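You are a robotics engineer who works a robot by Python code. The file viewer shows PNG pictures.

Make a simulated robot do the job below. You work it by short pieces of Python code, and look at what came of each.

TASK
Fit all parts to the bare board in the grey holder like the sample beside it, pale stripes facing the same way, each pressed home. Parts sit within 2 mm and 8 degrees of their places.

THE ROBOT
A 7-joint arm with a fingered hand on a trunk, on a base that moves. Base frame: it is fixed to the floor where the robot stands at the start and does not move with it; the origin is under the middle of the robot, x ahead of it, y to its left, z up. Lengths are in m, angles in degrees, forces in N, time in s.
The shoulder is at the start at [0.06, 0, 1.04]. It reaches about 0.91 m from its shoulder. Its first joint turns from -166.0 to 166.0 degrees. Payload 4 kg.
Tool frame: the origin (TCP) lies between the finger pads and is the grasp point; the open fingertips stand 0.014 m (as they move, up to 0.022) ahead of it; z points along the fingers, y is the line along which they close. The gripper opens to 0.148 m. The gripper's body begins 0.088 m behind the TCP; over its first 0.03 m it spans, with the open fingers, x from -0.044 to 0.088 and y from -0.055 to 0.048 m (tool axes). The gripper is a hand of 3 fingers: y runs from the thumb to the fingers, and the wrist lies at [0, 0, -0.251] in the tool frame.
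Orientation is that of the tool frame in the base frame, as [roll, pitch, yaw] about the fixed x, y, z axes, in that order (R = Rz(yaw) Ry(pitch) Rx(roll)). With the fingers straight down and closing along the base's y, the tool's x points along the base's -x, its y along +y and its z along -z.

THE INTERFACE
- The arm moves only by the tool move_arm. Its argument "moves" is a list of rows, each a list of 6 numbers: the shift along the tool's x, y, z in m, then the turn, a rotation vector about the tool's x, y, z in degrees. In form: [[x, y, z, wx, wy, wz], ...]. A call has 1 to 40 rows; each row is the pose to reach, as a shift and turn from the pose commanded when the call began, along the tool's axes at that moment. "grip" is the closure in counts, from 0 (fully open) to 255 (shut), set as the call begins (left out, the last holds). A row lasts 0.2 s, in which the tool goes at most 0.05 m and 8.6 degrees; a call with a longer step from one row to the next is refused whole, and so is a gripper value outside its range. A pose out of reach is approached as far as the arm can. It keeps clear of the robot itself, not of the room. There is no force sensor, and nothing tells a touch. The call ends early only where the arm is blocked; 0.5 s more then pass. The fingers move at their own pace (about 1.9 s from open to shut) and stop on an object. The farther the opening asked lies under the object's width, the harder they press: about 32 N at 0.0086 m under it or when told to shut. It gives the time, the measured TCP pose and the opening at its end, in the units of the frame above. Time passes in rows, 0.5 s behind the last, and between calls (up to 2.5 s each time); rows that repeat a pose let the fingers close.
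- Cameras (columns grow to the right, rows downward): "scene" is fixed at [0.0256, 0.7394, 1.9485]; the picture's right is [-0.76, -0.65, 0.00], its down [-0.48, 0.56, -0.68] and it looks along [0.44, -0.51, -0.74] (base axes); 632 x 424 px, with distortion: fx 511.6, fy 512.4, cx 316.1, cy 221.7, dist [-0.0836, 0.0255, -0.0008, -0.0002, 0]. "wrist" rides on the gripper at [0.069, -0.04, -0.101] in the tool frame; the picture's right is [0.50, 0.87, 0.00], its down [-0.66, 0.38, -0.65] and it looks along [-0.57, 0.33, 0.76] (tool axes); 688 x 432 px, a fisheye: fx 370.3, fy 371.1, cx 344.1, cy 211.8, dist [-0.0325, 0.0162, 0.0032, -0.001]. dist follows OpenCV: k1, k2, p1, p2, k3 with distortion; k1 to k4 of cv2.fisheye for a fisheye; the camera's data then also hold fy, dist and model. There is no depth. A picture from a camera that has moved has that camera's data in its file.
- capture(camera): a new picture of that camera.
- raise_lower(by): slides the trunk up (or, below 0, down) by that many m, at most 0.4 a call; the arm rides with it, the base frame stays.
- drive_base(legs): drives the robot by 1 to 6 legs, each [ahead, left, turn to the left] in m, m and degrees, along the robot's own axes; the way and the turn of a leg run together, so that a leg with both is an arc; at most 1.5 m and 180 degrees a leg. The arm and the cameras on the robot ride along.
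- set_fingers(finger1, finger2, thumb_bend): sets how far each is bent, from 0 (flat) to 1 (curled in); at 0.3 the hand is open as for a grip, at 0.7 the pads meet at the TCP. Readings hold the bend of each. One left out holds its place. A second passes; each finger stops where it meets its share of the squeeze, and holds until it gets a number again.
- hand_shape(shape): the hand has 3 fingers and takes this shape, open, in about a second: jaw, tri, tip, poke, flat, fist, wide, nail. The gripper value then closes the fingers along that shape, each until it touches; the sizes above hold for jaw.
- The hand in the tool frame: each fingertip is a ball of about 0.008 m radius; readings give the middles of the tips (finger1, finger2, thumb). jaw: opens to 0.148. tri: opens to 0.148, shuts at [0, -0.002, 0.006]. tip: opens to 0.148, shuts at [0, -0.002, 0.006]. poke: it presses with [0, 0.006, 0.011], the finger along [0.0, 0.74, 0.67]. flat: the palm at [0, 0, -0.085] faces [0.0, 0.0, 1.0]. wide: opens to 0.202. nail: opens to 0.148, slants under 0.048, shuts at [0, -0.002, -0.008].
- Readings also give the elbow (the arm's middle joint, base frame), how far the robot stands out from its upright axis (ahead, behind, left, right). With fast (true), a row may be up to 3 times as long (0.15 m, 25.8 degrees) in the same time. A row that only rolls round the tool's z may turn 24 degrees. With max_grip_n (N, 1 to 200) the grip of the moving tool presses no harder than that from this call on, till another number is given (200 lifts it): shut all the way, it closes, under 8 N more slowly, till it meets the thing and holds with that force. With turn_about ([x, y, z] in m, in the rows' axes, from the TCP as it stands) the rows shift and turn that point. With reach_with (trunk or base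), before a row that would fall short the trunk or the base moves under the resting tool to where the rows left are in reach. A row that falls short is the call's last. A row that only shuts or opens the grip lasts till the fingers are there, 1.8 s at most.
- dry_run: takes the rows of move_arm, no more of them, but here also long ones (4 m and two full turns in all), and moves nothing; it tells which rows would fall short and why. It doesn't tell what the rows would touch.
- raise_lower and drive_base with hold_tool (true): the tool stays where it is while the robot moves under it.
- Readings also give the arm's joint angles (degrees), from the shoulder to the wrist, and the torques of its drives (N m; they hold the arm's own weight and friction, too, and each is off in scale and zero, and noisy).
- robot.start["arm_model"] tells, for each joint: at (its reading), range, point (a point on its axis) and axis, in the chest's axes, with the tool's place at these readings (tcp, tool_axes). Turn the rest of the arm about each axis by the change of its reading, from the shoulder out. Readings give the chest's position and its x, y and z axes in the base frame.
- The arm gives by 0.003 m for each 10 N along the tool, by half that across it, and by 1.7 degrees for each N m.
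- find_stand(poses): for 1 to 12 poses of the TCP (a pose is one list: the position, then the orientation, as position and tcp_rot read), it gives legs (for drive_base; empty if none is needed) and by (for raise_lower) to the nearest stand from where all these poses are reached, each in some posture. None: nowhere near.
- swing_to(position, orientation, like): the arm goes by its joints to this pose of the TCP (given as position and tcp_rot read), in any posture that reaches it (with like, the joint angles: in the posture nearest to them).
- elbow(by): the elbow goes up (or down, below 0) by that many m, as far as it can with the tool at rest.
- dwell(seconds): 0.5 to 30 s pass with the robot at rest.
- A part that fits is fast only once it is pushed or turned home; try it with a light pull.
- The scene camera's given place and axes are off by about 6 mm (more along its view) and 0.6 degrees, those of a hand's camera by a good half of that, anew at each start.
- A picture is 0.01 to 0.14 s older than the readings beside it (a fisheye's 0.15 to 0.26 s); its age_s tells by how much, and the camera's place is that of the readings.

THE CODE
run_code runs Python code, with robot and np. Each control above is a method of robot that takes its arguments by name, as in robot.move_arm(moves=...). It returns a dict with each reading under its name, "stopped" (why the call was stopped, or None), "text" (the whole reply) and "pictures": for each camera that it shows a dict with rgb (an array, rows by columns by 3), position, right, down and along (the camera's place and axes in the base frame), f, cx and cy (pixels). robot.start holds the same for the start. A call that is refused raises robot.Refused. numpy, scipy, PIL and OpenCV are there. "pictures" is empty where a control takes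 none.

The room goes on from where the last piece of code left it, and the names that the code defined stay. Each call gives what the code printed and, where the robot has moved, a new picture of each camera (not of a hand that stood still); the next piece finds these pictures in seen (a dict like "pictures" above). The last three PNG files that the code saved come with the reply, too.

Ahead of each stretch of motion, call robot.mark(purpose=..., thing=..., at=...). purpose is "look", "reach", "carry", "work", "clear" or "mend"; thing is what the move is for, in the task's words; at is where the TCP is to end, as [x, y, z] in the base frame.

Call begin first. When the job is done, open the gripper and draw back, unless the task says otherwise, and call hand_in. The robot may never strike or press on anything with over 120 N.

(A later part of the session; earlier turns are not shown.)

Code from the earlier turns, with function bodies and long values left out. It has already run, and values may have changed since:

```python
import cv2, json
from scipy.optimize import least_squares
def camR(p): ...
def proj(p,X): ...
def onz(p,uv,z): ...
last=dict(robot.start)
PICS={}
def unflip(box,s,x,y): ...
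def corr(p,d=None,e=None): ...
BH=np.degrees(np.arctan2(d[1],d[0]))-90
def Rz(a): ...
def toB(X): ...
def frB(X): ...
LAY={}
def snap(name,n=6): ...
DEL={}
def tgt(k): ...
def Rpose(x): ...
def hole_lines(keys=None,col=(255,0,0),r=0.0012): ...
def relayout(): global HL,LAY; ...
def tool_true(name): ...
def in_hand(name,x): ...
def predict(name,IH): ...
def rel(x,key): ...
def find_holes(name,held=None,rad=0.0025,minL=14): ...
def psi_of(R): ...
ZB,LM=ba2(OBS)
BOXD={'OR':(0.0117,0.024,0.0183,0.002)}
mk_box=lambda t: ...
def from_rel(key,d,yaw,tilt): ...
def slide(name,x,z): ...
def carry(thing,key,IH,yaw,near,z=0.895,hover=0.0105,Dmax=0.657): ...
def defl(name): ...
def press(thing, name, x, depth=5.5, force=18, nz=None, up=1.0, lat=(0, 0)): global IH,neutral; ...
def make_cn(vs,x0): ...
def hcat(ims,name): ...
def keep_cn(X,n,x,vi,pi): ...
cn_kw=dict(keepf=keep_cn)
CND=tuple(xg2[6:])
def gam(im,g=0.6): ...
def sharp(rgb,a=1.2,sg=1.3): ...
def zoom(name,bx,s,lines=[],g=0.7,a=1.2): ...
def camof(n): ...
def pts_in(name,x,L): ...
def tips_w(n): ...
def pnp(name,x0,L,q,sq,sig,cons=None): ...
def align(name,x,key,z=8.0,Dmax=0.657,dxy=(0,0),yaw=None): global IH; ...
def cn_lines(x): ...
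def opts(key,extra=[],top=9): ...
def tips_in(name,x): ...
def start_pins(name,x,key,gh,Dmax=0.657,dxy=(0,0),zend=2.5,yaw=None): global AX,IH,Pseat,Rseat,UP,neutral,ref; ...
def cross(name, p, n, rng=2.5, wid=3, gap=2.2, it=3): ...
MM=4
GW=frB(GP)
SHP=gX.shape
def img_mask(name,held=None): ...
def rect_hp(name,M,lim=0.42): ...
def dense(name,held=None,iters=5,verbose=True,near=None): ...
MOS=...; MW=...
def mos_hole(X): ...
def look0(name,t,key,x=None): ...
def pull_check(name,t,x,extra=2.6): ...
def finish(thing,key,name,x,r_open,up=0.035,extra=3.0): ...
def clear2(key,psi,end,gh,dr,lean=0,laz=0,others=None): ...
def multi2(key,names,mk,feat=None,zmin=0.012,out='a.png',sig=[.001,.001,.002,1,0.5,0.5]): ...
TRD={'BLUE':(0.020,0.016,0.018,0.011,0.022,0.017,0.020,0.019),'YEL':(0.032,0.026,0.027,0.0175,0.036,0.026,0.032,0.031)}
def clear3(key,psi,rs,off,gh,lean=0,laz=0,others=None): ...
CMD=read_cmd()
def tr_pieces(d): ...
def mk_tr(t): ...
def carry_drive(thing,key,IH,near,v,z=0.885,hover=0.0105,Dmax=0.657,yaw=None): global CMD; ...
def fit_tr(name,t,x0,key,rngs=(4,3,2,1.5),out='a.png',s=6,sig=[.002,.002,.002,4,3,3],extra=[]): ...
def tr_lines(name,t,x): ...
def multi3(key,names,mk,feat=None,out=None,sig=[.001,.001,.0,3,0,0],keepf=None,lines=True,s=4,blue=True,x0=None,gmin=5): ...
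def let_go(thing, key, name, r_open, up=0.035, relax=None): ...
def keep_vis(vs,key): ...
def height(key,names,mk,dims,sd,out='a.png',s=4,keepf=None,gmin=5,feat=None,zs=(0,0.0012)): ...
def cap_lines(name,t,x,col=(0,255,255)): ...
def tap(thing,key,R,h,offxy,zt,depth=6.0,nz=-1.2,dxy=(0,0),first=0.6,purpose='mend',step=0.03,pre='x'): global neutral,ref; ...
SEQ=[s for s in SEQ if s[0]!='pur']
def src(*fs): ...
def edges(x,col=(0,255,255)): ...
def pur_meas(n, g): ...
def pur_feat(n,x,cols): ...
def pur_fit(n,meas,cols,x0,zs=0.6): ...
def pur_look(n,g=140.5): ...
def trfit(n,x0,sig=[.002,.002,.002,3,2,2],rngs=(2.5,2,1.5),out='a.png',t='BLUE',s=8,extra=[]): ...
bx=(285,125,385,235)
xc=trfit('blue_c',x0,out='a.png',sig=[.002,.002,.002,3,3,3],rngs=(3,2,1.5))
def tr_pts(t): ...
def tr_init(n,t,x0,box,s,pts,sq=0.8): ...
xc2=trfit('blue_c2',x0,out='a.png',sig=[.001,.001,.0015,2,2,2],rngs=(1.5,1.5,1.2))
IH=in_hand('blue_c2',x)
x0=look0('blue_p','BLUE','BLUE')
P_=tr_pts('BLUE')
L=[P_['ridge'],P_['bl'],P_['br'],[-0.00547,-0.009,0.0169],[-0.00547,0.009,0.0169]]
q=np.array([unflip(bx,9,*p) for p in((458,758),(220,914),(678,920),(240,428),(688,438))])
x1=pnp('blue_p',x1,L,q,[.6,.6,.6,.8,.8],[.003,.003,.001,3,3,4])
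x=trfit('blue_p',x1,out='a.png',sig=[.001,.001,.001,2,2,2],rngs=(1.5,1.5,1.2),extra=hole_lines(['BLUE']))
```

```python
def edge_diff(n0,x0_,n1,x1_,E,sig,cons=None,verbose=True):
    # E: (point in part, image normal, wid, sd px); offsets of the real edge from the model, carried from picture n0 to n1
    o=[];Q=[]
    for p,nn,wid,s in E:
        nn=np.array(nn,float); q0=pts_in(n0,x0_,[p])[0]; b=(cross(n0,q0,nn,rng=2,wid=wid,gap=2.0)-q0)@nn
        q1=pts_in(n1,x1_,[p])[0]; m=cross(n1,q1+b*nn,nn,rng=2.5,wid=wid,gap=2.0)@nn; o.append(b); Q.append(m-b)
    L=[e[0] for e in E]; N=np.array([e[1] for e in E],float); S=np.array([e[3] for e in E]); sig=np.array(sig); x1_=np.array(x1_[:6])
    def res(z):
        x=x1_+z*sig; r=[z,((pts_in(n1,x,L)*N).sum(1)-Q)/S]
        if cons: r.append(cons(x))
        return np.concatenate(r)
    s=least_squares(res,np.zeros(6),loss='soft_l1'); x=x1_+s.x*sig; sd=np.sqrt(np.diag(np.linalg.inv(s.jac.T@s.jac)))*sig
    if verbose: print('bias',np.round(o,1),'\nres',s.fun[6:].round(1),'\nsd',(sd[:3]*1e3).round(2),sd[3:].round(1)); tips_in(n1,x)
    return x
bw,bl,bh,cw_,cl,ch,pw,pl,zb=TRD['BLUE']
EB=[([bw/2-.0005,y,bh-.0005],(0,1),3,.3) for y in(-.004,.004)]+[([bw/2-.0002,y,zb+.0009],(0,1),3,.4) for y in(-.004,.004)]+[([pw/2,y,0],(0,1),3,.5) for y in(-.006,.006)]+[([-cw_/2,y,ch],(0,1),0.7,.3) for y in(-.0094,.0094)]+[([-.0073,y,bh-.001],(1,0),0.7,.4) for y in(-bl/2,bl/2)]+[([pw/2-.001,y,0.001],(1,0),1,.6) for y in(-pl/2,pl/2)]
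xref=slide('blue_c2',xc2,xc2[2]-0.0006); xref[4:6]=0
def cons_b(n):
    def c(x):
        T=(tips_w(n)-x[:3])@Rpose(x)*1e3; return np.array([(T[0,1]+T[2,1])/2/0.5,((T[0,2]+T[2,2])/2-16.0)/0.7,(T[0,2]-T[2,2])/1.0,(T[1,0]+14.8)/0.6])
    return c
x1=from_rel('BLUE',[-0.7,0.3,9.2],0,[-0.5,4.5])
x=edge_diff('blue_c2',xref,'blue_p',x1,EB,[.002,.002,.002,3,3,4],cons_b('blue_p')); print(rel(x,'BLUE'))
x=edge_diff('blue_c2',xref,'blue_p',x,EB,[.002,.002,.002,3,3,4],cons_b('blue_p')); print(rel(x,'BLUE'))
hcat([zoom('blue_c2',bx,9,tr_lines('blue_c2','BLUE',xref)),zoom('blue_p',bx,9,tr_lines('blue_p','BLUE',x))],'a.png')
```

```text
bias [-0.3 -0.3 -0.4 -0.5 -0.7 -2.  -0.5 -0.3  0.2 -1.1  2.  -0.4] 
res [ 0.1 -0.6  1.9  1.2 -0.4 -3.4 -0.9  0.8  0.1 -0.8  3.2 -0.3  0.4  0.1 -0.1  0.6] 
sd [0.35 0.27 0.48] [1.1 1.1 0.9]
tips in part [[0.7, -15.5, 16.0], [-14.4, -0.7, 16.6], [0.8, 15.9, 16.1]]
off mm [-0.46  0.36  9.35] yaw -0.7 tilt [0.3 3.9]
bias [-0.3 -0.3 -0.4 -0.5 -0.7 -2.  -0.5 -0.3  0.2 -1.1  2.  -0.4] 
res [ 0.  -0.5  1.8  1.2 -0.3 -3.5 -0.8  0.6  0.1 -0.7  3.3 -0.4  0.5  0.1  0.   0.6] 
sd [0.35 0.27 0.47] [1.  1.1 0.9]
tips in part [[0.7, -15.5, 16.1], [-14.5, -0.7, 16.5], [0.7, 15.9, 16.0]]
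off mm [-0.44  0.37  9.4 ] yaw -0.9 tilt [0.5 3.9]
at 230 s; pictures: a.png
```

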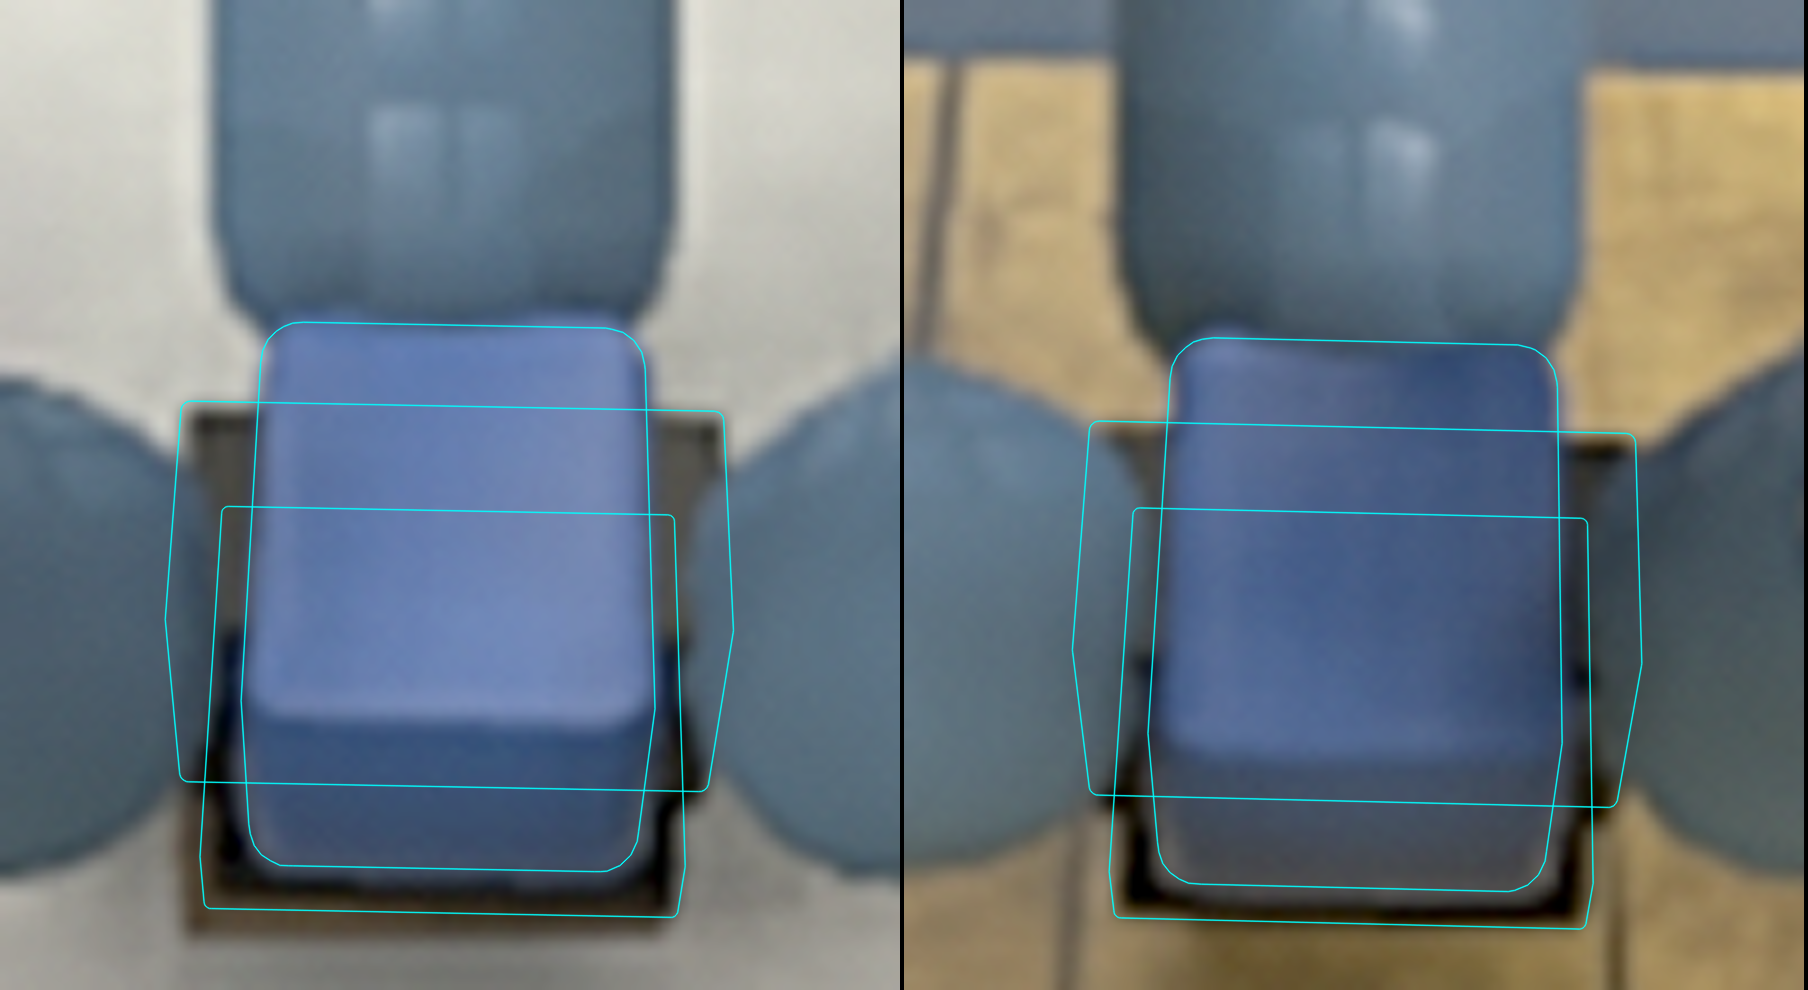

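```python
align('blue_p',x,'BLUE',z=8.0)
x0=look0('blue_p2','BLUE','BLUE')
x=edge_diff('blue_c2',xref,'blue_p2',x0,EB,[.001,.001,.001,2,2,2],cons_b('blue_p2')); print(rel(x,'BLUE'))
hcat([zoom('blue_p2',(285,110,385,220),9,tr_lines('blue_p2','BLUE',x)+hole_lines(['BLUE']))],'a.png')
```

```text
part tilt for reach 0.0 hand lean 3.9
t 230.7 pos [0.9488, -0.2668, 0.8366] rot [-178.7, -3.7, 3.7] gap 0.0201 stopped None 
  q [-6.8, 63.6, -51.8, 65.9, 51.0, 68.2, 65.4] base [0.2854, -0.3421, 22.5] chest [0.2884, -0.3439, 1.04]
blue_p2 cam in cmd frame [ 0.0695 -0.0397 -0.0992]
blue_p2 dense n 47760 corr 0.91 del [  0.14  -0.7   -0.04 -11.83  -4.8    4.08] last step 0.00
pred off mm [ 0.36 -0.46  7.98] yaw 0.0 tilt [-0.   0.3]  tool-cmd mm [ 0.   -0.39 -0.93] [[0.0146, 0.0086, 0.0054], [-0.0057, 0.0027, 0.0039], [-0.0002, -0.0191, 0.0052]]
bias [-0.3 -0.3 -0.4 -0.5 -0.7 -2.  -0.5 -0.3  0.2 -1.1  2.  -0.4] 
res [ 0.1 -0.5  1.3  0.4 -0.3 -3.8 -0.1  0.2  0.4 -0.2 -4.1  0.7  0.3 -0.1 -0.3  0.3] 
sd [0.28 0.24 0.4 ] [0.8 1.  0.8]
tips in part [[0.5, -15.6, 15.8], [-14.6, -0.7, 16.4], [0.6, 15.8, 16.1]]
off mm [ 0.49 -0.52  8.08] yaw 0.4 tilt [-0.6  0.5]
at 231 s; pictures: scene, wrist, a.png
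```

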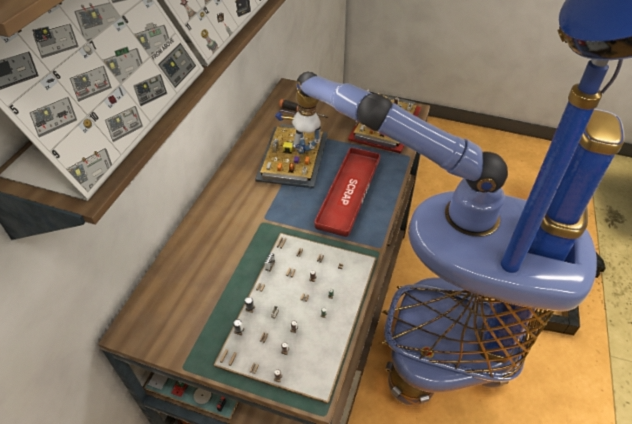

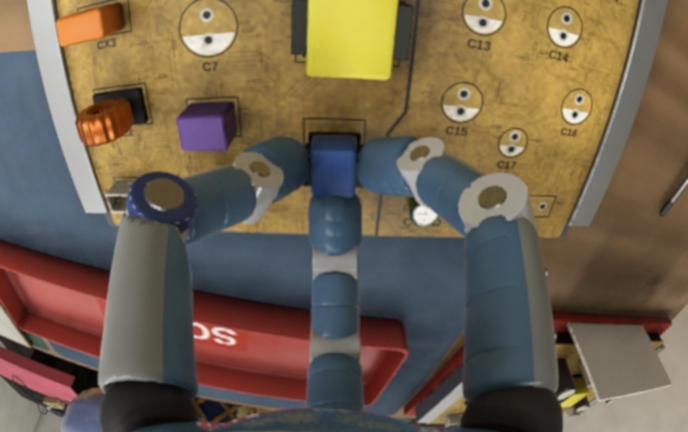

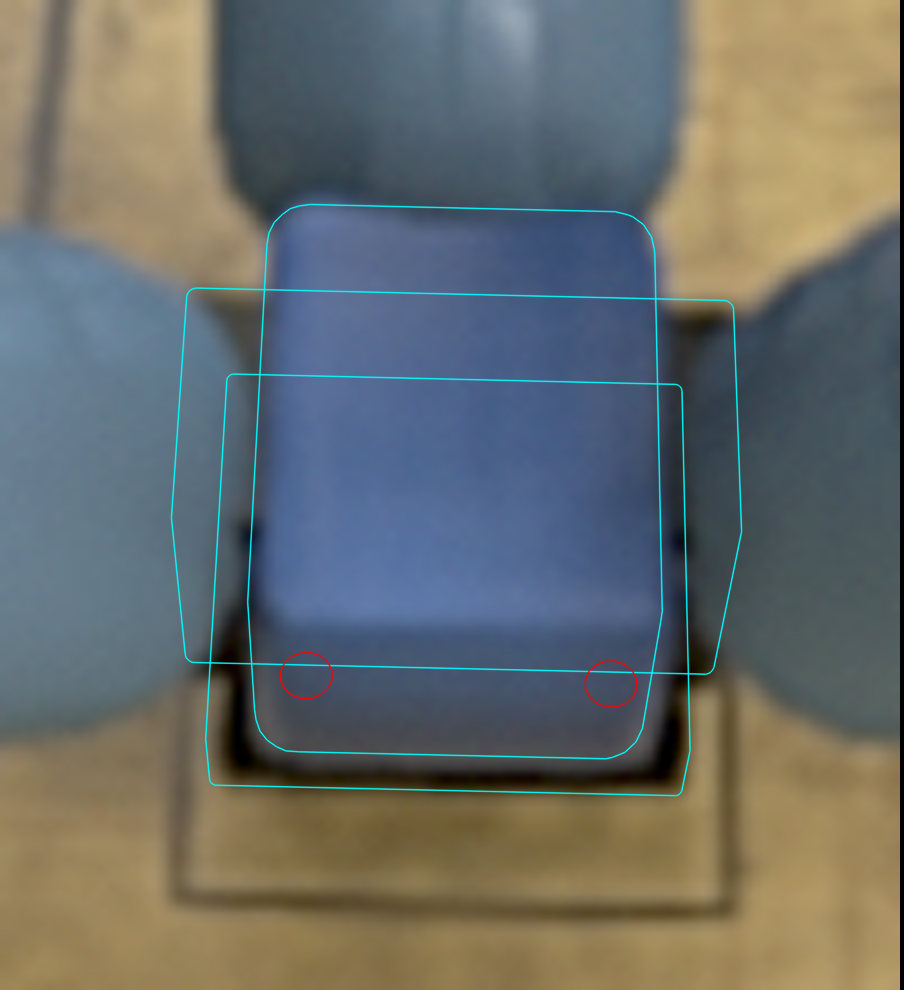

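```python
x=from_rel('BLUE',[0.4,-0.42,8.0],0.5,[-0.2,0.4])
start_pins('blue_p2',x,'BLUE',0.016,zend=2.5)
x0=look0('blue_p3','BLUE','BLUE'); defl('blue_p3')
x=edge_diff('blue_c2',xref,'blue_p3',x0,EB,[.001,.001,.001,2,2,2],cons_b('blue_p3')); print(rel(x,'BLUE'))
hcat([zoom('blue_p3',(285,110,385,220),9,tr_lines('blue_p3','BLUE',x)+hole_lines(['BLUE']))],'a.png')
```

```text
part tilt for reach 0.0 hand lean 4.2
t 231.9 pos [0.9473, -0.2671, 0.8313] rot [-178.3, -4.1, 3.2] gap 0.0201 stopped None 
  q [-6.9, 63.7, -51.4, 66.9, 51.6, 67.0, 65.2] base [0.2853, -0.3421, 22.5] chest [0.2883, -0.3439, 1.04]
blue_p3 cam in cmd frame [ 0.0684 -0.0381 -0.0999]
blue_p3 dense n 47599 corr 0.91 del [-1.44 -0.47 -0.76  1.39  0.19  0.88] last step 0.00
pred off mm [ 0.32 -0.3   2.79] yaw 0.4 tilt [-0.3 -0.8]  tool-cmd mm [ 0.03 -0.65 -0.75] [[0.0146, 0.0086, 0.0054], [-0.0057, 0.0027, 0.0039], [-0.0002, -0.0191, 0.0052]]
defl [ 0.03 -0.27  0.17] F [ 0.  -0.   0.4]
blue_p3 TCP over board 23.4 tip centres [18.9 19.1 18.8]
bias [-0.3 -0.3 -0.4 -0.5 -0.7 -2.  -0.5 -0.3  0.2 -1.1  2.  -0.4] 
res [ 0.3 -0.7  0.5  0.5 -0.7 -2.8 -0.1  0.6 -0.  -0.  -1.4  1.1  0.3 -0.2 -0.3  0.3] 
sd [0.27 0.25 0.41] [0.9 1.  0.8]
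tips in part [[0.6, -15.6, 15.7], [-14.6, -0.8, 16.0], [0.6, 15.9, 16.0]]
off mm [-0.01 -0.41  2.94] yaw -0.0 tilt [-0.7  0.6]
at 232 s; pictures: scene, wrist, a.png
```

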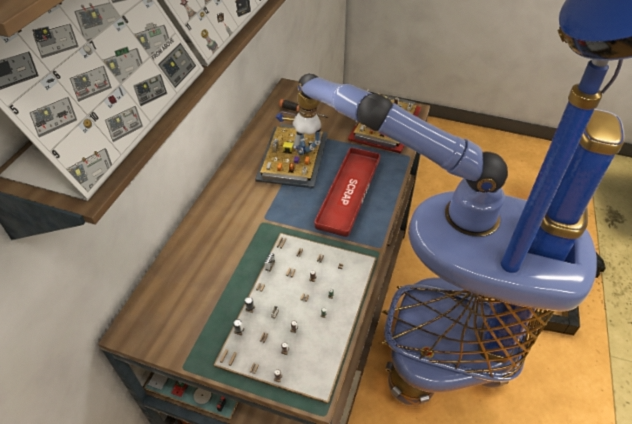

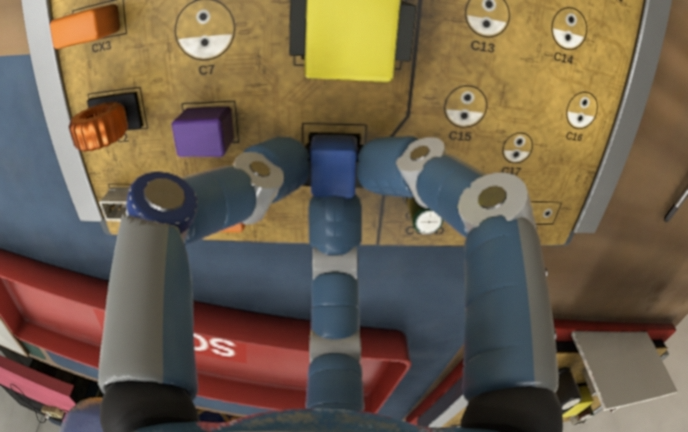

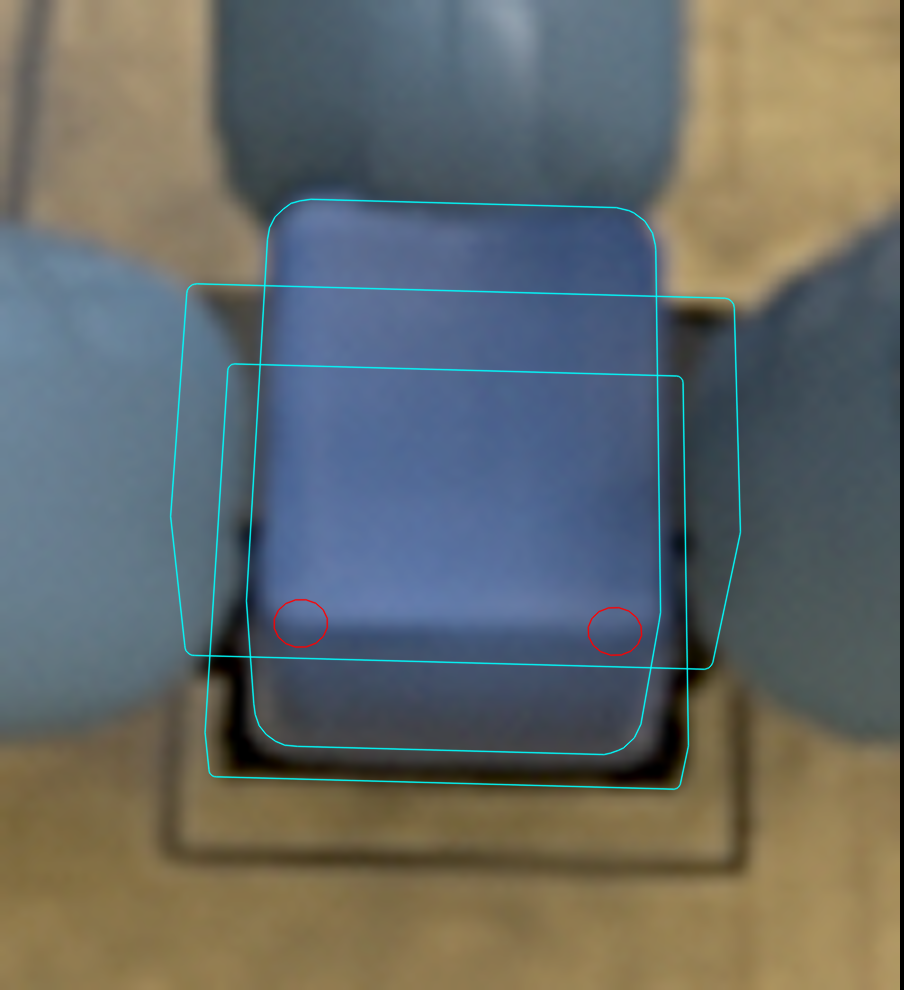

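```python
press('blue transformer','blue_p3',x,depth=6.8,force=18)
x0=look0('blue_p4','BLUE','BLUE'); defl('blue_p4')
x0=slide('blue_p4',x0,ZB)
def cons_b2(n):
    def c(x):
        T=(tips_w(n)-x[:3])@Rpose(x)*1e3; return np.array([(T[0,1]+T[2,1])/2/0.5,((T[0,2]+T[2,2])/2-15.0)/1.5,(T[0,2]-T[2,2])/1.0,(T[1,0]+14.6)/0.6])
    return c
x=edge_diff('blue_c2',xref,'blue_p4',x0,EB,[.001,.001,.002,2,2,2],cons_b2('blue_p4')); print(rel(x,'BLUE'))
hcat([zoom('blue_p4',(285,110,385,220),9,tr_lines('blue_p4','BLUE',x)+hole_lines(['BLUE']))],'a.png')
```

```text
t 233.2 pos [0.9476, -0.2665, 0.8277] rot [-178.1, -4.5, 3.2] gap 0.0209 stopped None 
  q [-6.8, 63.9, -51.0, 67.2, 51.8, 66.3, 64.9] base [0.2853, -0.3421, 22.5] chest [0.2876, -0.3432, 1.0399]
blue_p4 cam in cmd frame [ 0.0673 -0.0393 -0.1056]
blue_p4 dense n 47451 corr 0.90 del [-0.01 -0.18 -0.47 -0.14 -0.46  0.46] last step 0.00
pred off mm [-0.46 -0.35 -1.46] yaw 0.0 tilt [-0.7  0.2]  tool-cmd mm [-0.53 -0.59  4.46] [[0.0155, 0.0077, 0.004], [-0.0057, 0.0027, 0.0039], [-0.0002, -0.0191, 0.0052]]
defl [-0.54 -0.21  5.39] F [  2.4  -0.8 -13.4]
blue_p4 TCP over board 19.0 tip centres [16.  14.6 14.4]
bias [-0.3 -0.3 -0.4 -0.5 -0.7 -2.  -0.5 -0.3  0.2 -1.1  2.  -0.4] 
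res [ 0.3 -0.2  6.7  6.5 -4.1  1.6 -0.7 -1.1  0.7 -1.4 -0.3  0.5  0.5 -0.5  0.6 -1.4] 
sd [0.52 0.35 0.77] [1.  1.1 1.1]
tips in part [[0.8, -15.3, 14.6], [-15.5, -0.8, 14.4], [-0.2, 15.8, 14.0]]
off mm [ 1.09 -0.47  0.89] yaw 0.4 tilt [-1.6 -2.5]
at 233 s; pictures: scene, wrist, a.png
```

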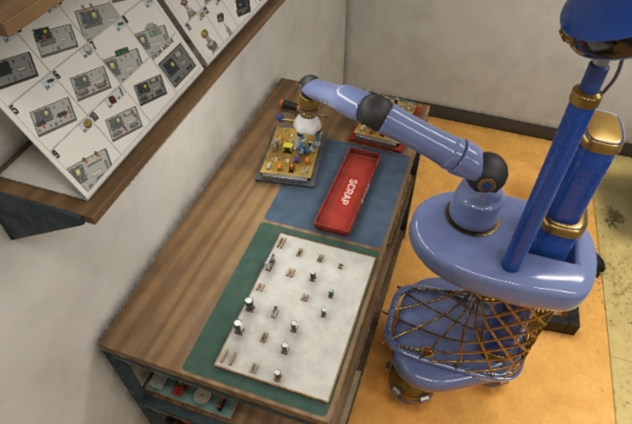

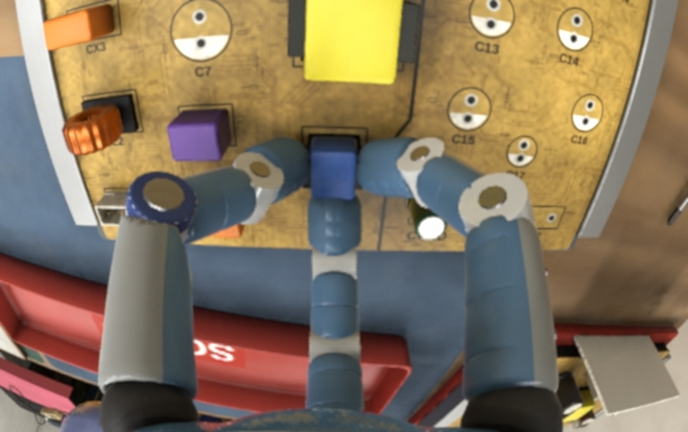

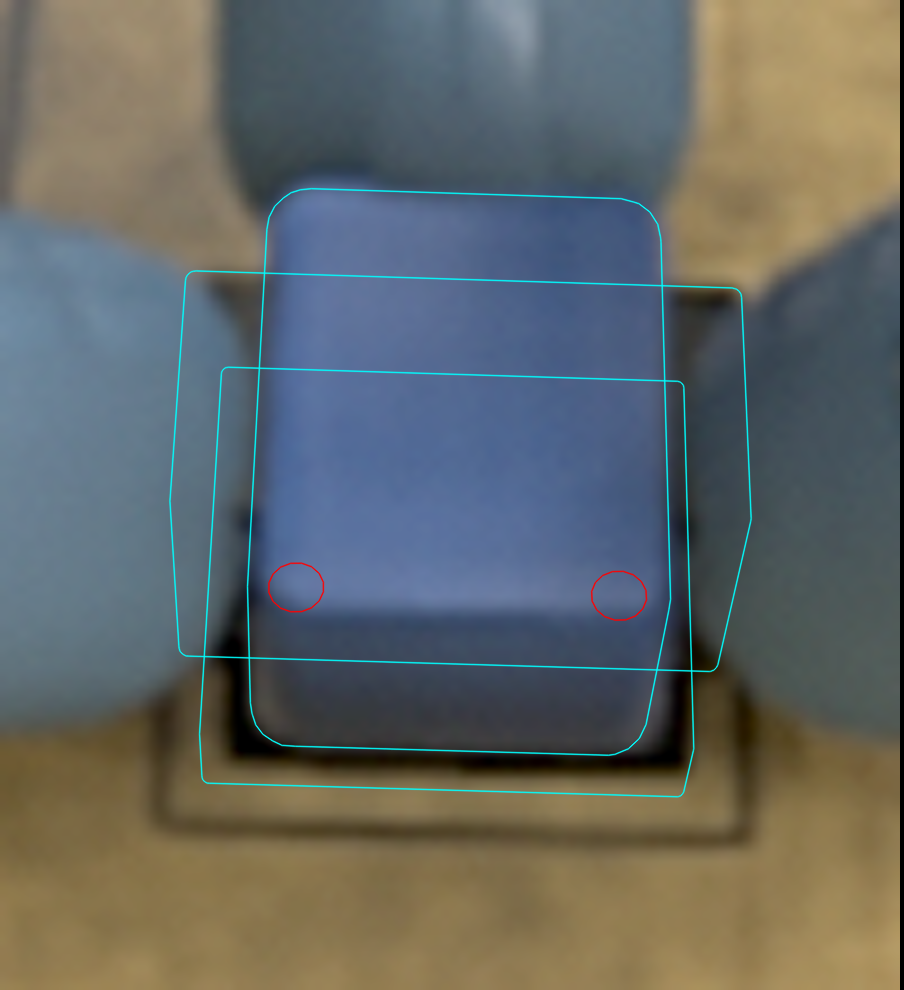

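```python
x=np.r_[tgt('BLUE'),BH,0,0]
rose,n=pull_check('blue_p4','BLUE',x,extra=2.2)
def same_view(n0,n1,key,xr=(-0.018,0.018),yr=(-0.02,0.02),z=0.0,mm=22,name='a.png'):
    # both pictures mapped onto the board's plane: a part that has not moved looks alike
    ims=[]
    for n_ in(n0,n1):
        gx,gy=np.meshgrid(np.arange(xr[0],xr[1],1e-3/mm),np.arange(yr[0],yr[1],1e-3/mm),indexing='ij'); X=frB(np.c_[LAY[key][0]+gx.ravel(),LAY[key][1]+gy.ravel(),np.full(gx.size,z)]); q=proj(camof(n_),X).astype(np.float32)
        im=cv2.remap(gam(sharp(PICS[n_]['rgb']),0.7),q[:,0].reshape(gx.shape),q[:,1].reshape(gx.shape),cv2.INTER_CUBIC); im=np.ascontiguousarray(im)
        for v in range(0,im.shape[0],mm*2): im[v,:12]=255; im[v,-12:]=255
        ims.append(im)
    hcat(ims,name)
def edge_on(n,key,pts,nn=(0,1),wid=3):
    o=[]
    for p in pts:
        X=frB(np.r_[LAY[key]+p[:2],p[2]]); q=cross(n,proj(camof(n),X)[0],nn,rng=2.5,wid=wid,gap=2.0); o.append((toB(onz(camof(n),q,ZB+p[2]))[0,:2]-LAY[key])*1e3)
    return np.round(o,2).tolist()
for m_ in('blue_p4',n): print(m_,edge_on(m_,'BLUE',np.array([[bw/2-.0005,-.004,bh-.0005],[bw/2-.0005,.004,bh-.0005],[pw/2,-.004,0],[pw/2,.004,0]])))
same_view('blue_p4',n,'BLUE')
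```

```text
blue_p4u cam in cmd frame [ 0.069  -0.0393 -0.0984]
blue_p4u dense n 47310 corr 0.91 del [-0.7   0.86  0.45  1.9  -0.48  0.1 ] last step 0.00
rose 0.71
defl [-0.43 -0.21 -1.49] F [ 0.5 -0.4  1.5]
blue_p4u TCP over board 19.7 tip centres [16.6 15.3 15.1]
blue_p4 [[9.24, -4.01], [9.2, 4.0], [9.01, -4.0], [8.92, 4.0]]
blue_p4u [[9.2, -4.01], [9.24, 4.0], [8.97, -4.0], [9.01, 4.0]]
at 234 s; pictures: scene, wrist, a.png
```

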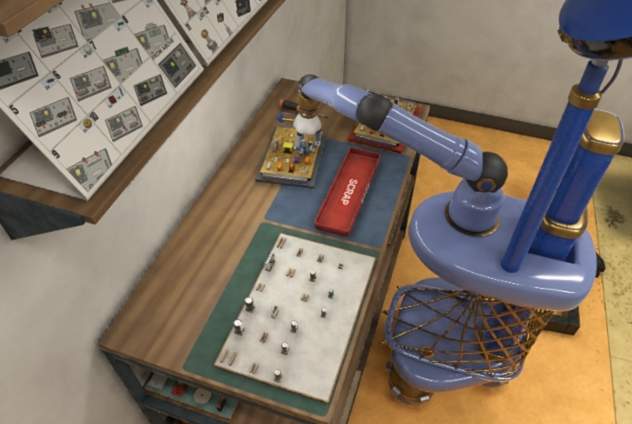

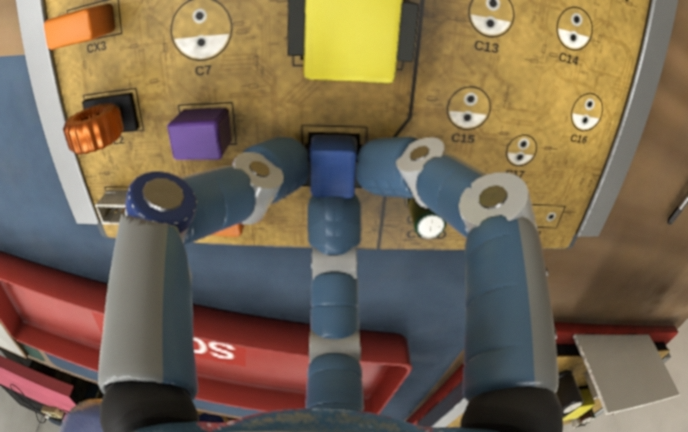

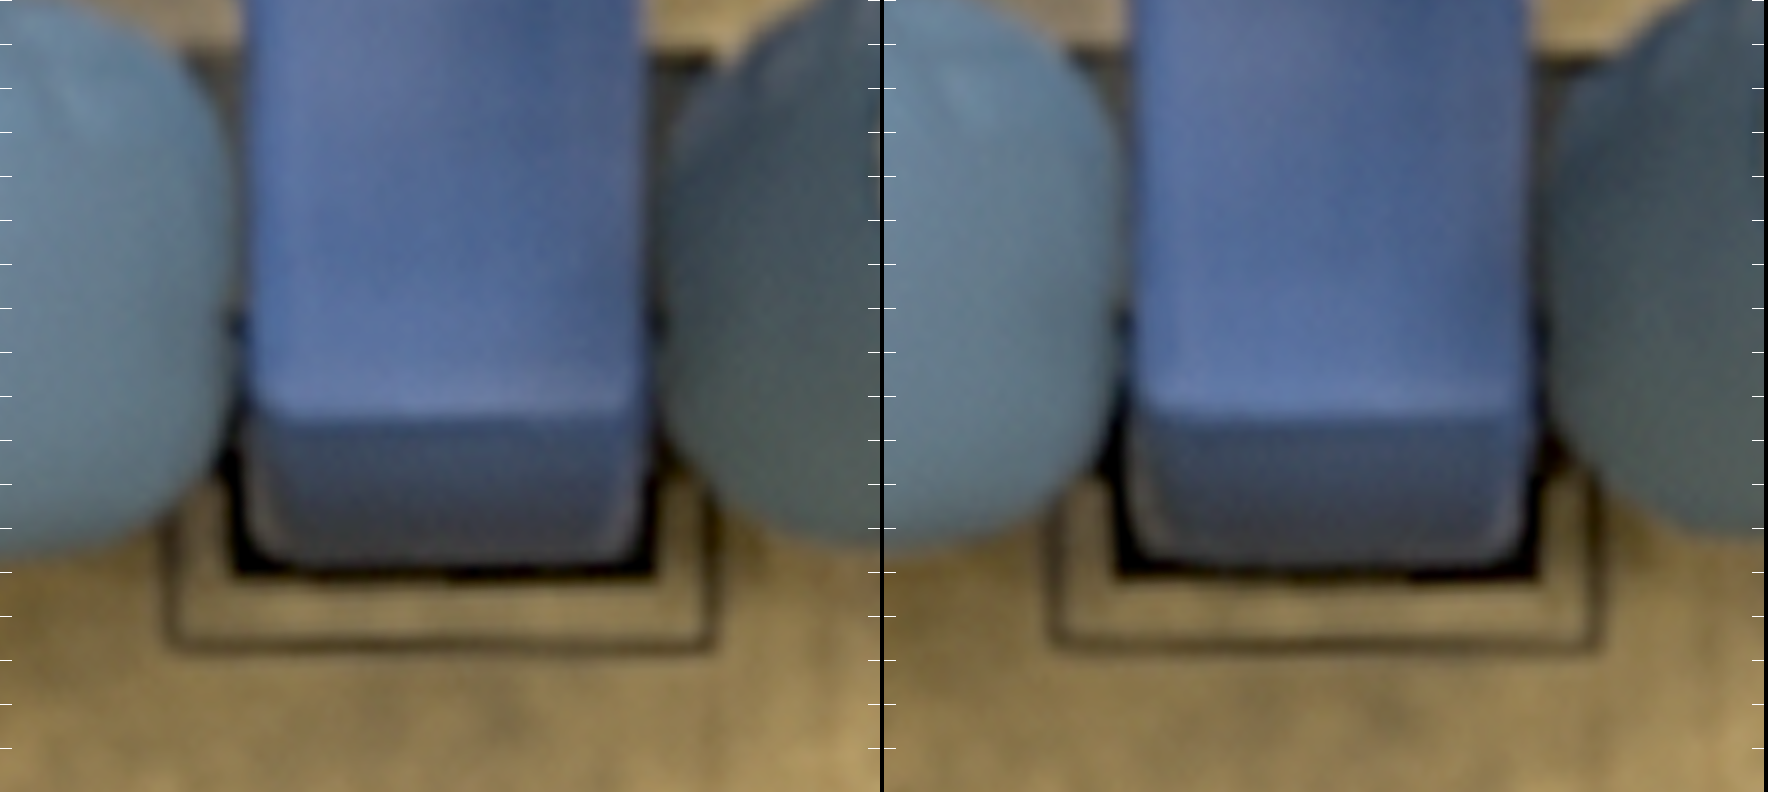

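```python
m_=let_go('blue transformer','BLUE','blue_p4',0.0225,up=0.035,relax=n)
xx=multi3('BLUE',[m_],mk_tr('BLUE'),out='a.png',s=9)
print(edge_on(m_,'BLUE',np.array([[bw/2-.0005,-.004,bh-.0005],[bw/2-.0005,.004,bh-.0005],[pw/2,-.004,0],[pw/2,.004,0]])))
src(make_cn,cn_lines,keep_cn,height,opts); print(CND,cn_kw)
print([k for k in PICS if k.startswith('con3')])
for n in('con3_h','con3_g','con3_c','con3_p','con3_p5'): print(n,psi_of(PICS[n]['cmd'][1]),PICS[n]['read']['fingertips'])
tips_in('con3_p5',np.r_[tgt('CN1'),BH,0,0])
```

```text
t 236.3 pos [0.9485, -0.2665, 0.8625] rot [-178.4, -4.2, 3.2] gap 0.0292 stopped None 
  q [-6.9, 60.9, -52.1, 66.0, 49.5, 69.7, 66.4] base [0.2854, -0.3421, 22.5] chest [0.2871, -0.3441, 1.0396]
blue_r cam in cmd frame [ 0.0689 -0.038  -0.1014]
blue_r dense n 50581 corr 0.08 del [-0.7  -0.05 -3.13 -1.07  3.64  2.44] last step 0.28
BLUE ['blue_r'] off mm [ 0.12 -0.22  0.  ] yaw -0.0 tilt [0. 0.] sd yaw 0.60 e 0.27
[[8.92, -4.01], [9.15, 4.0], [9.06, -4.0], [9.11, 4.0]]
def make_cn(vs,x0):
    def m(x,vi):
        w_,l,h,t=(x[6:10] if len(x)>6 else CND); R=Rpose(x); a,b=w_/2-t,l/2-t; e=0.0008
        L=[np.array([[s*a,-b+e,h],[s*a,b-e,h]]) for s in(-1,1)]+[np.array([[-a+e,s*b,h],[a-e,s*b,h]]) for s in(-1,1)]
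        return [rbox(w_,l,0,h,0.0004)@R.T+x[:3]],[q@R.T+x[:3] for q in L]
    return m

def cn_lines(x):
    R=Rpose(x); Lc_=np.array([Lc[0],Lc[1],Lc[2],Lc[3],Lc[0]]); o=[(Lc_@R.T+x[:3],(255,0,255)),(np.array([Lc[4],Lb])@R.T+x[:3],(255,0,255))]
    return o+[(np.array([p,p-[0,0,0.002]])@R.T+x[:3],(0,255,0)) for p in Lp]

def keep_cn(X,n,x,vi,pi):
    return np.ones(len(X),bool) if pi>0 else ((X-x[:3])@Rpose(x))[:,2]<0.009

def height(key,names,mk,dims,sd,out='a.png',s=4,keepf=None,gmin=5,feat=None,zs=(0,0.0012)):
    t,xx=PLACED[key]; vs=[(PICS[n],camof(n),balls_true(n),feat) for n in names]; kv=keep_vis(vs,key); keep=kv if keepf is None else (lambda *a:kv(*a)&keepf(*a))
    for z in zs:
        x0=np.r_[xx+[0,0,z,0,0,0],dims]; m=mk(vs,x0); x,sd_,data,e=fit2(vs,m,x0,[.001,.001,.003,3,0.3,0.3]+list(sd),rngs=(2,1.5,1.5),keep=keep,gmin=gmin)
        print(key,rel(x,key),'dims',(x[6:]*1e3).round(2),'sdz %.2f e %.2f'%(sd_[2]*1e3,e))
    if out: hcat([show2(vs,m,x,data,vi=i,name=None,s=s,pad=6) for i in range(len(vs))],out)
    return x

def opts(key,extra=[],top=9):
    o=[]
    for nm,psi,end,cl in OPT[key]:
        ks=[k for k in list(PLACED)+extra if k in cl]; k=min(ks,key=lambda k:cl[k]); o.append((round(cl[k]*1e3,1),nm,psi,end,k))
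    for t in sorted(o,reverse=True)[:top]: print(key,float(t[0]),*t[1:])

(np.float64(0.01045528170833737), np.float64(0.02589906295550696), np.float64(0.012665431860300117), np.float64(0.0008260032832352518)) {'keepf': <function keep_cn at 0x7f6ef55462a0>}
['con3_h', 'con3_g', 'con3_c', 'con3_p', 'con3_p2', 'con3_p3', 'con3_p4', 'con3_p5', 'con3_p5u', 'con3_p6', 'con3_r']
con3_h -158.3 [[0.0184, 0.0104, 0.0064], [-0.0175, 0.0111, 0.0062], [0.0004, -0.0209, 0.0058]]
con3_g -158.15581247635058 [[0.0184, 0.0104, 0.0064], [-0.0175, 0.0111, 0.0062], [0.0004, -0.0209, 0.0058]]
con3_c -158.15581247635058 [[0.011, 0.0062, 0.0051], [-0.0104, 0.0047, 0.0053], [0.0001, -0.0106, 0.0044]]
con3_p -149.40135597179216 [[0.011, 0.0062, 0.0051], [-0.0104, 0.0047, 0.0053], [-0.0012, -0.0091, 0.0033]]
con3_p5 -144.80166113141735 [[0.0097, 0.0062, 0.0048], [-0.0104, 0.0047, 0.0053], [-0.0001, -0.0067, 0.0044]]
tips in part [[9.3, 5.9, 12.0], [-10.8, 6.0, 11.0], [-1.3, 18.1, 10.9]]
at 236 s; pictures: scene, wrist, a.png
```

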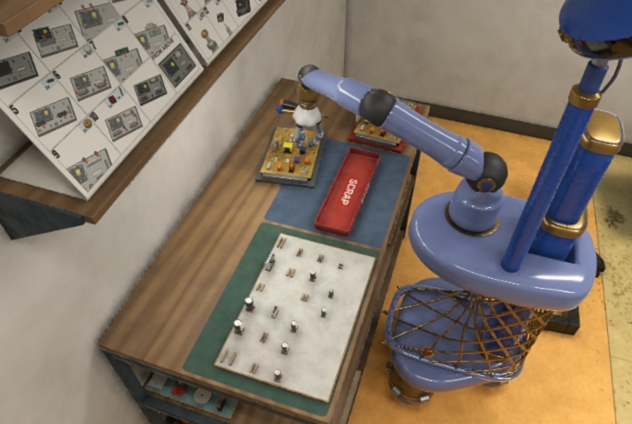

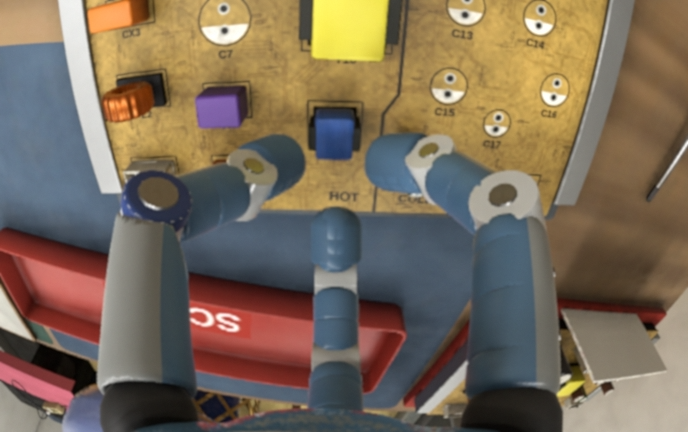

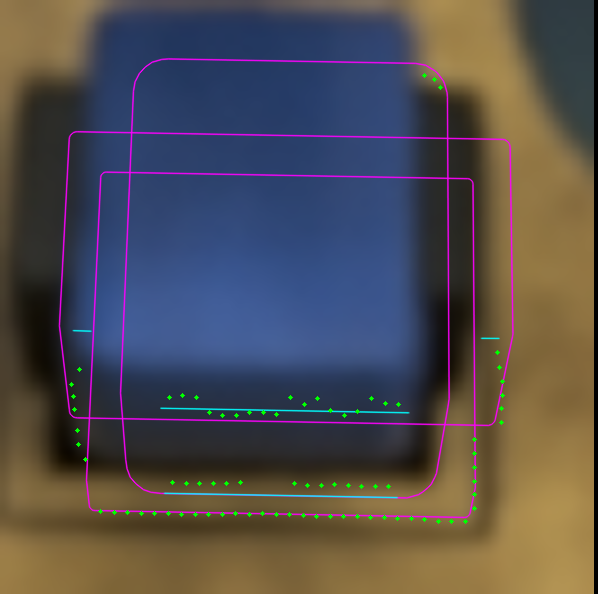

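```python
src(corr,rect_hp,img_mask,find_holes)
def coarse_reg(name,held=None):
    DEL[name]=np.zeros(6); M=img_mask(name,held); H,ok_,res=rect_hp(name,M); ok_=ok_&(MW>1e-3); m=ok_.astype(np.float32)
    A=cv2.GaussianBlur(H.astype(np.float32)*m,(0,0),1.5); B=cv2.GaussianBlur(MOS.astype(np.float32)*(MW>1e-3),(0,0),1.5); k=int(7*MM)
    C=cv2.matchTemplate(np.pad(B,k),A,cv2.TM_CCORR); i,j=np.unravel_index(C.argmax(),C.shape); return (i-k)/MM,(j-k)/MM
print(MM,coarse_reg('blue_r'))
```

```text
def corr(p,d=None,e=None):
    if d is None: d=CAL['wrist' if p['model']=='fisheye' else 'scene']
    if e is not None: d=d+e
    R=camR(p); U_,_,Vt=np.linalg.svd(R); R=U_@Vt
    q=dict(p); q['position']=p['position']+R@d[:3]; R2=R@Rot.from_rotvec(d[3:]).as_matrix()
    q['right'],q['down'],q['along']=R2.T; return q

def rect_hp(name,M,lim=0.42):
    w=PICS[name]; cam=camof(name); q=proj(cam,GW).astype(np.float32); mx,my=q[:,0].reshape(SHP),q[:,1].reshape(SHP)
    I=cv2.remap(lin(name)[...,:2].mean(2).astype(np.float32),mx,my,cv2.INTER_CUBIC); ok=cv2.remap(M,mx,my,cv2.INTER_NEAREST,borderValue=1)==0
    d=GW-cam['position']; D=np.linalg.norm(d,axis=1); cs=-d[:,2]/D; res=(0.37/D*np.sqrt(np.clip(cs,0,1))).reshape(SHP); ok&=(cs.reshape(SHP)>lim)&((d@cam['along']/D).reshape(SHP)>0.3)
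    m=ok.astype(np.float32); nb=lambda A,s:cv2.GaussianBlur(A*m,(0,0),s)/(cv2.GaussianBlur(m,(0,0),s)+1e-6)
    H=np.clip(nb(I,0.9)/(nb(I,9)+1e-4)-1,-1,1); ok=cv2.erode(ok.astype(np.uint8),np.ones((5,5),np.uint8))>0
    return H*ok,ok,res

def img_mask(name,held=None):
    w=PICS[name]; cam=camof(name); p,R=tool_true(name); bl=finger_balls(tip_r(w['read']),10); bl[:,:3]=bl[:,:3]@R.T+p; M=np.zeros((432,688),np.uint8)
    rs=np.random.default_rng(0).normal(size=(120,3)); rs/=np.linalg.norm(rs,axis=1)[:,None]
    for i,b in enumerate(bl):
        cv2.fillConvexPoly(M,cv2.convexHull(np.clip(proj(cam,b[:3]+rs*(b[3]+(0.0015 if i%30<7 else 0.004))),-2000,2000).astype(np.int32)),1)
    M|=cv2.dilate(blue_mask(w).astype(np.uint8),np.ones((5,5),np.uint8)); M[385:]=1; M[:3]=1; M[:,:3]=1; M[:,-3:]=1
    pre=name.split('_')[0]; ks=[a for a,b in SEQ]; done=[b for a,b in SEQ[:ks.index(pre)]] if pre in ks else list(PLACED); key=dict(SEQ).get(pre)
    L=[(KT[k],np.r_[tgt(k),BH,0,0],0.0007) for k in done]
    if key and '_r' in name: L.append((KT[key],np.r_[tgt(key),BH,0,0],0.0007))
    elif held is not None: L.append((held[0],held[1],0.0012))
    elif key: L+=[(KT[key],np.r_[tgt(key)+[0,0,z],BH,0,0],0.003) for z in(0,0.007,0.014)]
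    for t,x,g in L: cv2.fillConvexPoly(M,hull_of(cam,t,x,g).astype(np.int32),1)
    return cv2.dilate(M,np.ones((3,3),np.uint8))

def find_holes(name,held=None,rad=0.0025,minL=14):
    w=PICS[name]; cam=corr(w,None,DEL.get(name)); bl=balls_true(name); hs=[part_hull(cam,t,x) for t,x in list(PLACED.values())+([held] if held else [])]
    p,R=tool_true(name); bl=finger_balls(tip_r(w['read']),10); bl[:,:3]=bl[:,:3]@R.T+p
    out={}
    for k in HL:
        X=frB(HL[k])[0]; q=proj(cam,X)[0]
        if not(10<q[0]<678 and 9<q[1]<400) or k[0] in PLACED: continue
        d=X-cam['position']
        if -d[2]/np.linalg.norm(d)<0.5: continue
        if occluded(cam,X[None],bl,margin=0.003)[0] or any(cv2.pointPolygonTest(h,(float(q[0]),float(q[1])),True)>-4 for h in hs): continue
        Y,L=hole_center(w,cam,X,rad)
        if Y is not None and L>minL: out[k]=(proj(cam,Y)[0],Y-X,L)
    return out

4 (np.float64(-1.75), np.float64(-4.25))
at 236 s; pictures: none, as the robot has not moved
```

```python
def reg(name,held=None,key=None,heldf=None):
    DEL[name]=np.zeros(6); a,b=coarse_reg(name,heldf() if heldf else held); R=camR(PICS[name]); DEL[name]=np.r_[R.T@(Rz(BH)@[a*1e-3,b*1e-3,0]),0,0,0]
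    near=None if key is None else tgt(key)
    dense(name,heldf() if heldf else held,iters=4,verbose=False,near=near); return dense(name,heldf() if heldf else held,near=near)
def look0(name,t,key,x=None):
    snap(name); reg(name,None,key,heldf=lambda:(t,predict(name,IH))); x0=predict(name,IH)
    print('pred',rel(x0,key),' tool-cmd mm',((tool_true(name)[0]-CMD[0])@Rz(BH)*1e3).round(2),last['fingertips']); return x0
reg('blue_r',None,'BLUE'); print((tool_true('blue_r')[0]-CMD[0])*1e3)
xx=multi3('BLUE',['blue_r'],mk_tr('BLUE'),out='a.png',s=9)
print(edge_on('blue_r','BLUE',np.array([[bw/2-.0005,-.004,bh-.0005],[bw/2-.0005,.004,bh-.0005],[pw/2,-.004,0],[pw/2,.004,0]])))
opts('CN2')
x=height('PUR',['pur2_r','blue_p','blue_p3','blue_r'],mk_box('PUR'),BOXD['PUR'],[.0002,.0002,.00005,.0003],out='b.png',s=7)
```

```text
blue_r dense n 49809 corr 0.03 del [ 3.34  1.11  0.74 -3.81 -0.92  2.38] last step 0.18
[ 1.4216 -6.1456  0.8059]
BLUE ['blue_r'] off mm [-0.11  0.27  0.  ] yaw -1.8 tilt [0. 0.] sd yaw 0.89 e 0.09
[[10.52, -3.98], [10.3, 4.0], [7.91, -4.02], [8.01, 4.0]]
CN2 40.6 f1R -240 0 G_near
CN2 39.3 thR 0 2 G_near
CN2 39.3 f2R -120 1 G_near
CN2 11.6 thL -180 2 G_near
CN2 5.5 f1L -60 0 G_near
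PUR off mm [ 0.53 -0.62  0.88] yaw 1.0 tilt [-2.7 -0.3] dims [15.01 19.98 16.02  1.78] sdz 0.18 e 0.20
PUR off mm [ 0.33 -0.45  0.43] yaw 1.2 tilt [-2.9 -0.5] dims [14.98 20.   16.01  1.68] sdz 0.18 e 0.19
at 236 s; pictures: a.png, b.png
```

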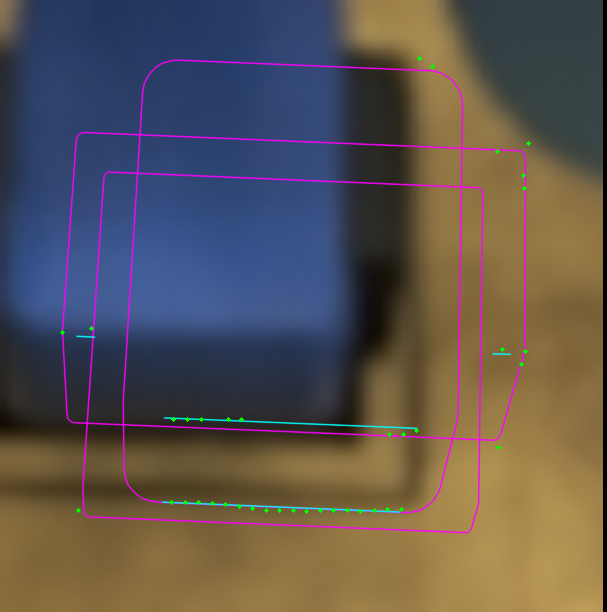

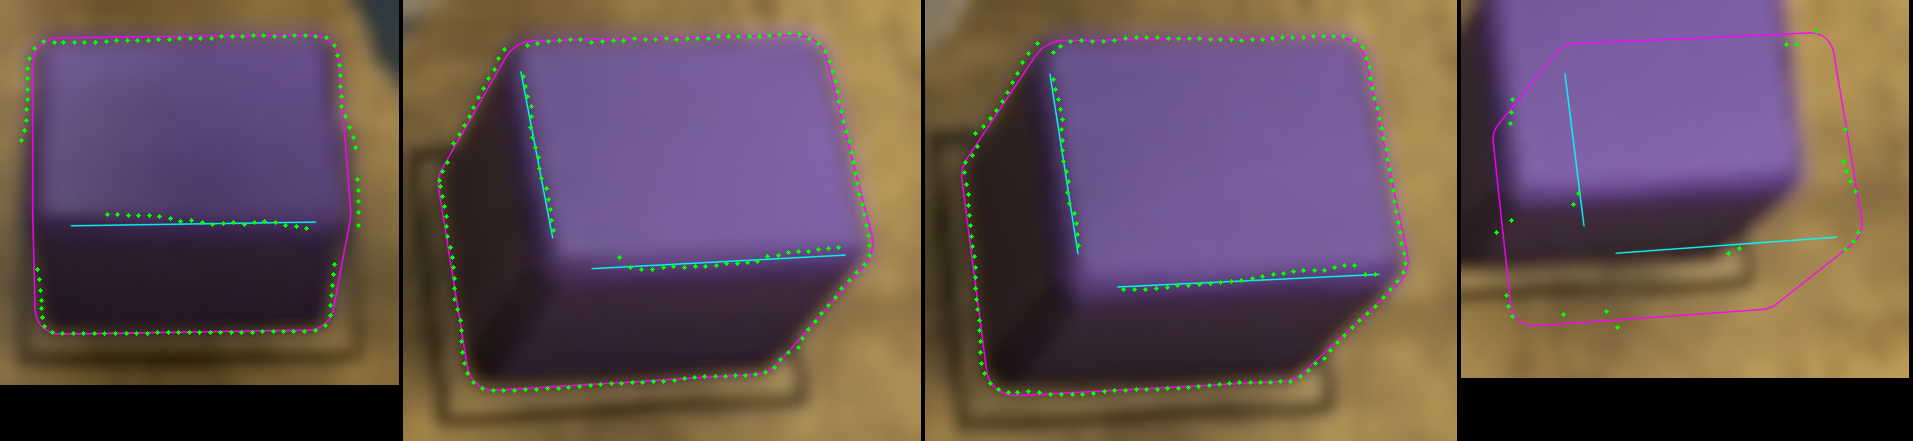

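```python
def coarse_reg(name,held=None,keep=False):
    if not keep: DEL[name]=np.zeros(6)
    M=img_mask(name,held); H,ok_,res=rect_hp(name,M); ok_=ok_&(MW>1e-3); m=ok_.astype(np.float32)
    A=cv2.GaussianBlur(H.astype(np.float32)*m,(0,0),2.0); B=cv2.GaussianBlur((MOS*(MW>1e-3)).astype(np.float32),(0,0),2.0); k=int(7*MM)
    C=cv2.matchTemplate(np.pad(B,k),A,cv2.TM_CCORR); i,j=np.unravel_index(C.argmax(),C.shape); return (i-k)/MM,(j-k)/MM
d_=DEL['pur2_r'].copy(); print(coarse_reg('pur2_r',keep=True))
DEL['pur2_r']=d_+np.r_[camR(PICS['pur2_r']).T@(Rz(BH)@[0.002,-0.003,0]),0,0,0]; print(coarse_reg('pur2_r',keep=True)); DEL['pur2_r']=d_
print(toB(GW.reshape(*SHP,3)[0,0]),toB(GW.reshape(*SHP,3)[4,0]),toB(GW.reshape(*SHP,3)[0,4]))
```

```text
(np.float64(0.0), np.float64(0.0))
(np.float64(2.0), np.float64(-3.0))
[[0.084 0.124 0.   ]] [[0.083 0.124 0.   ]] [[0.084 0.123 0.   ]]
at 236 s; pictures: none, as the robot has not moved
```

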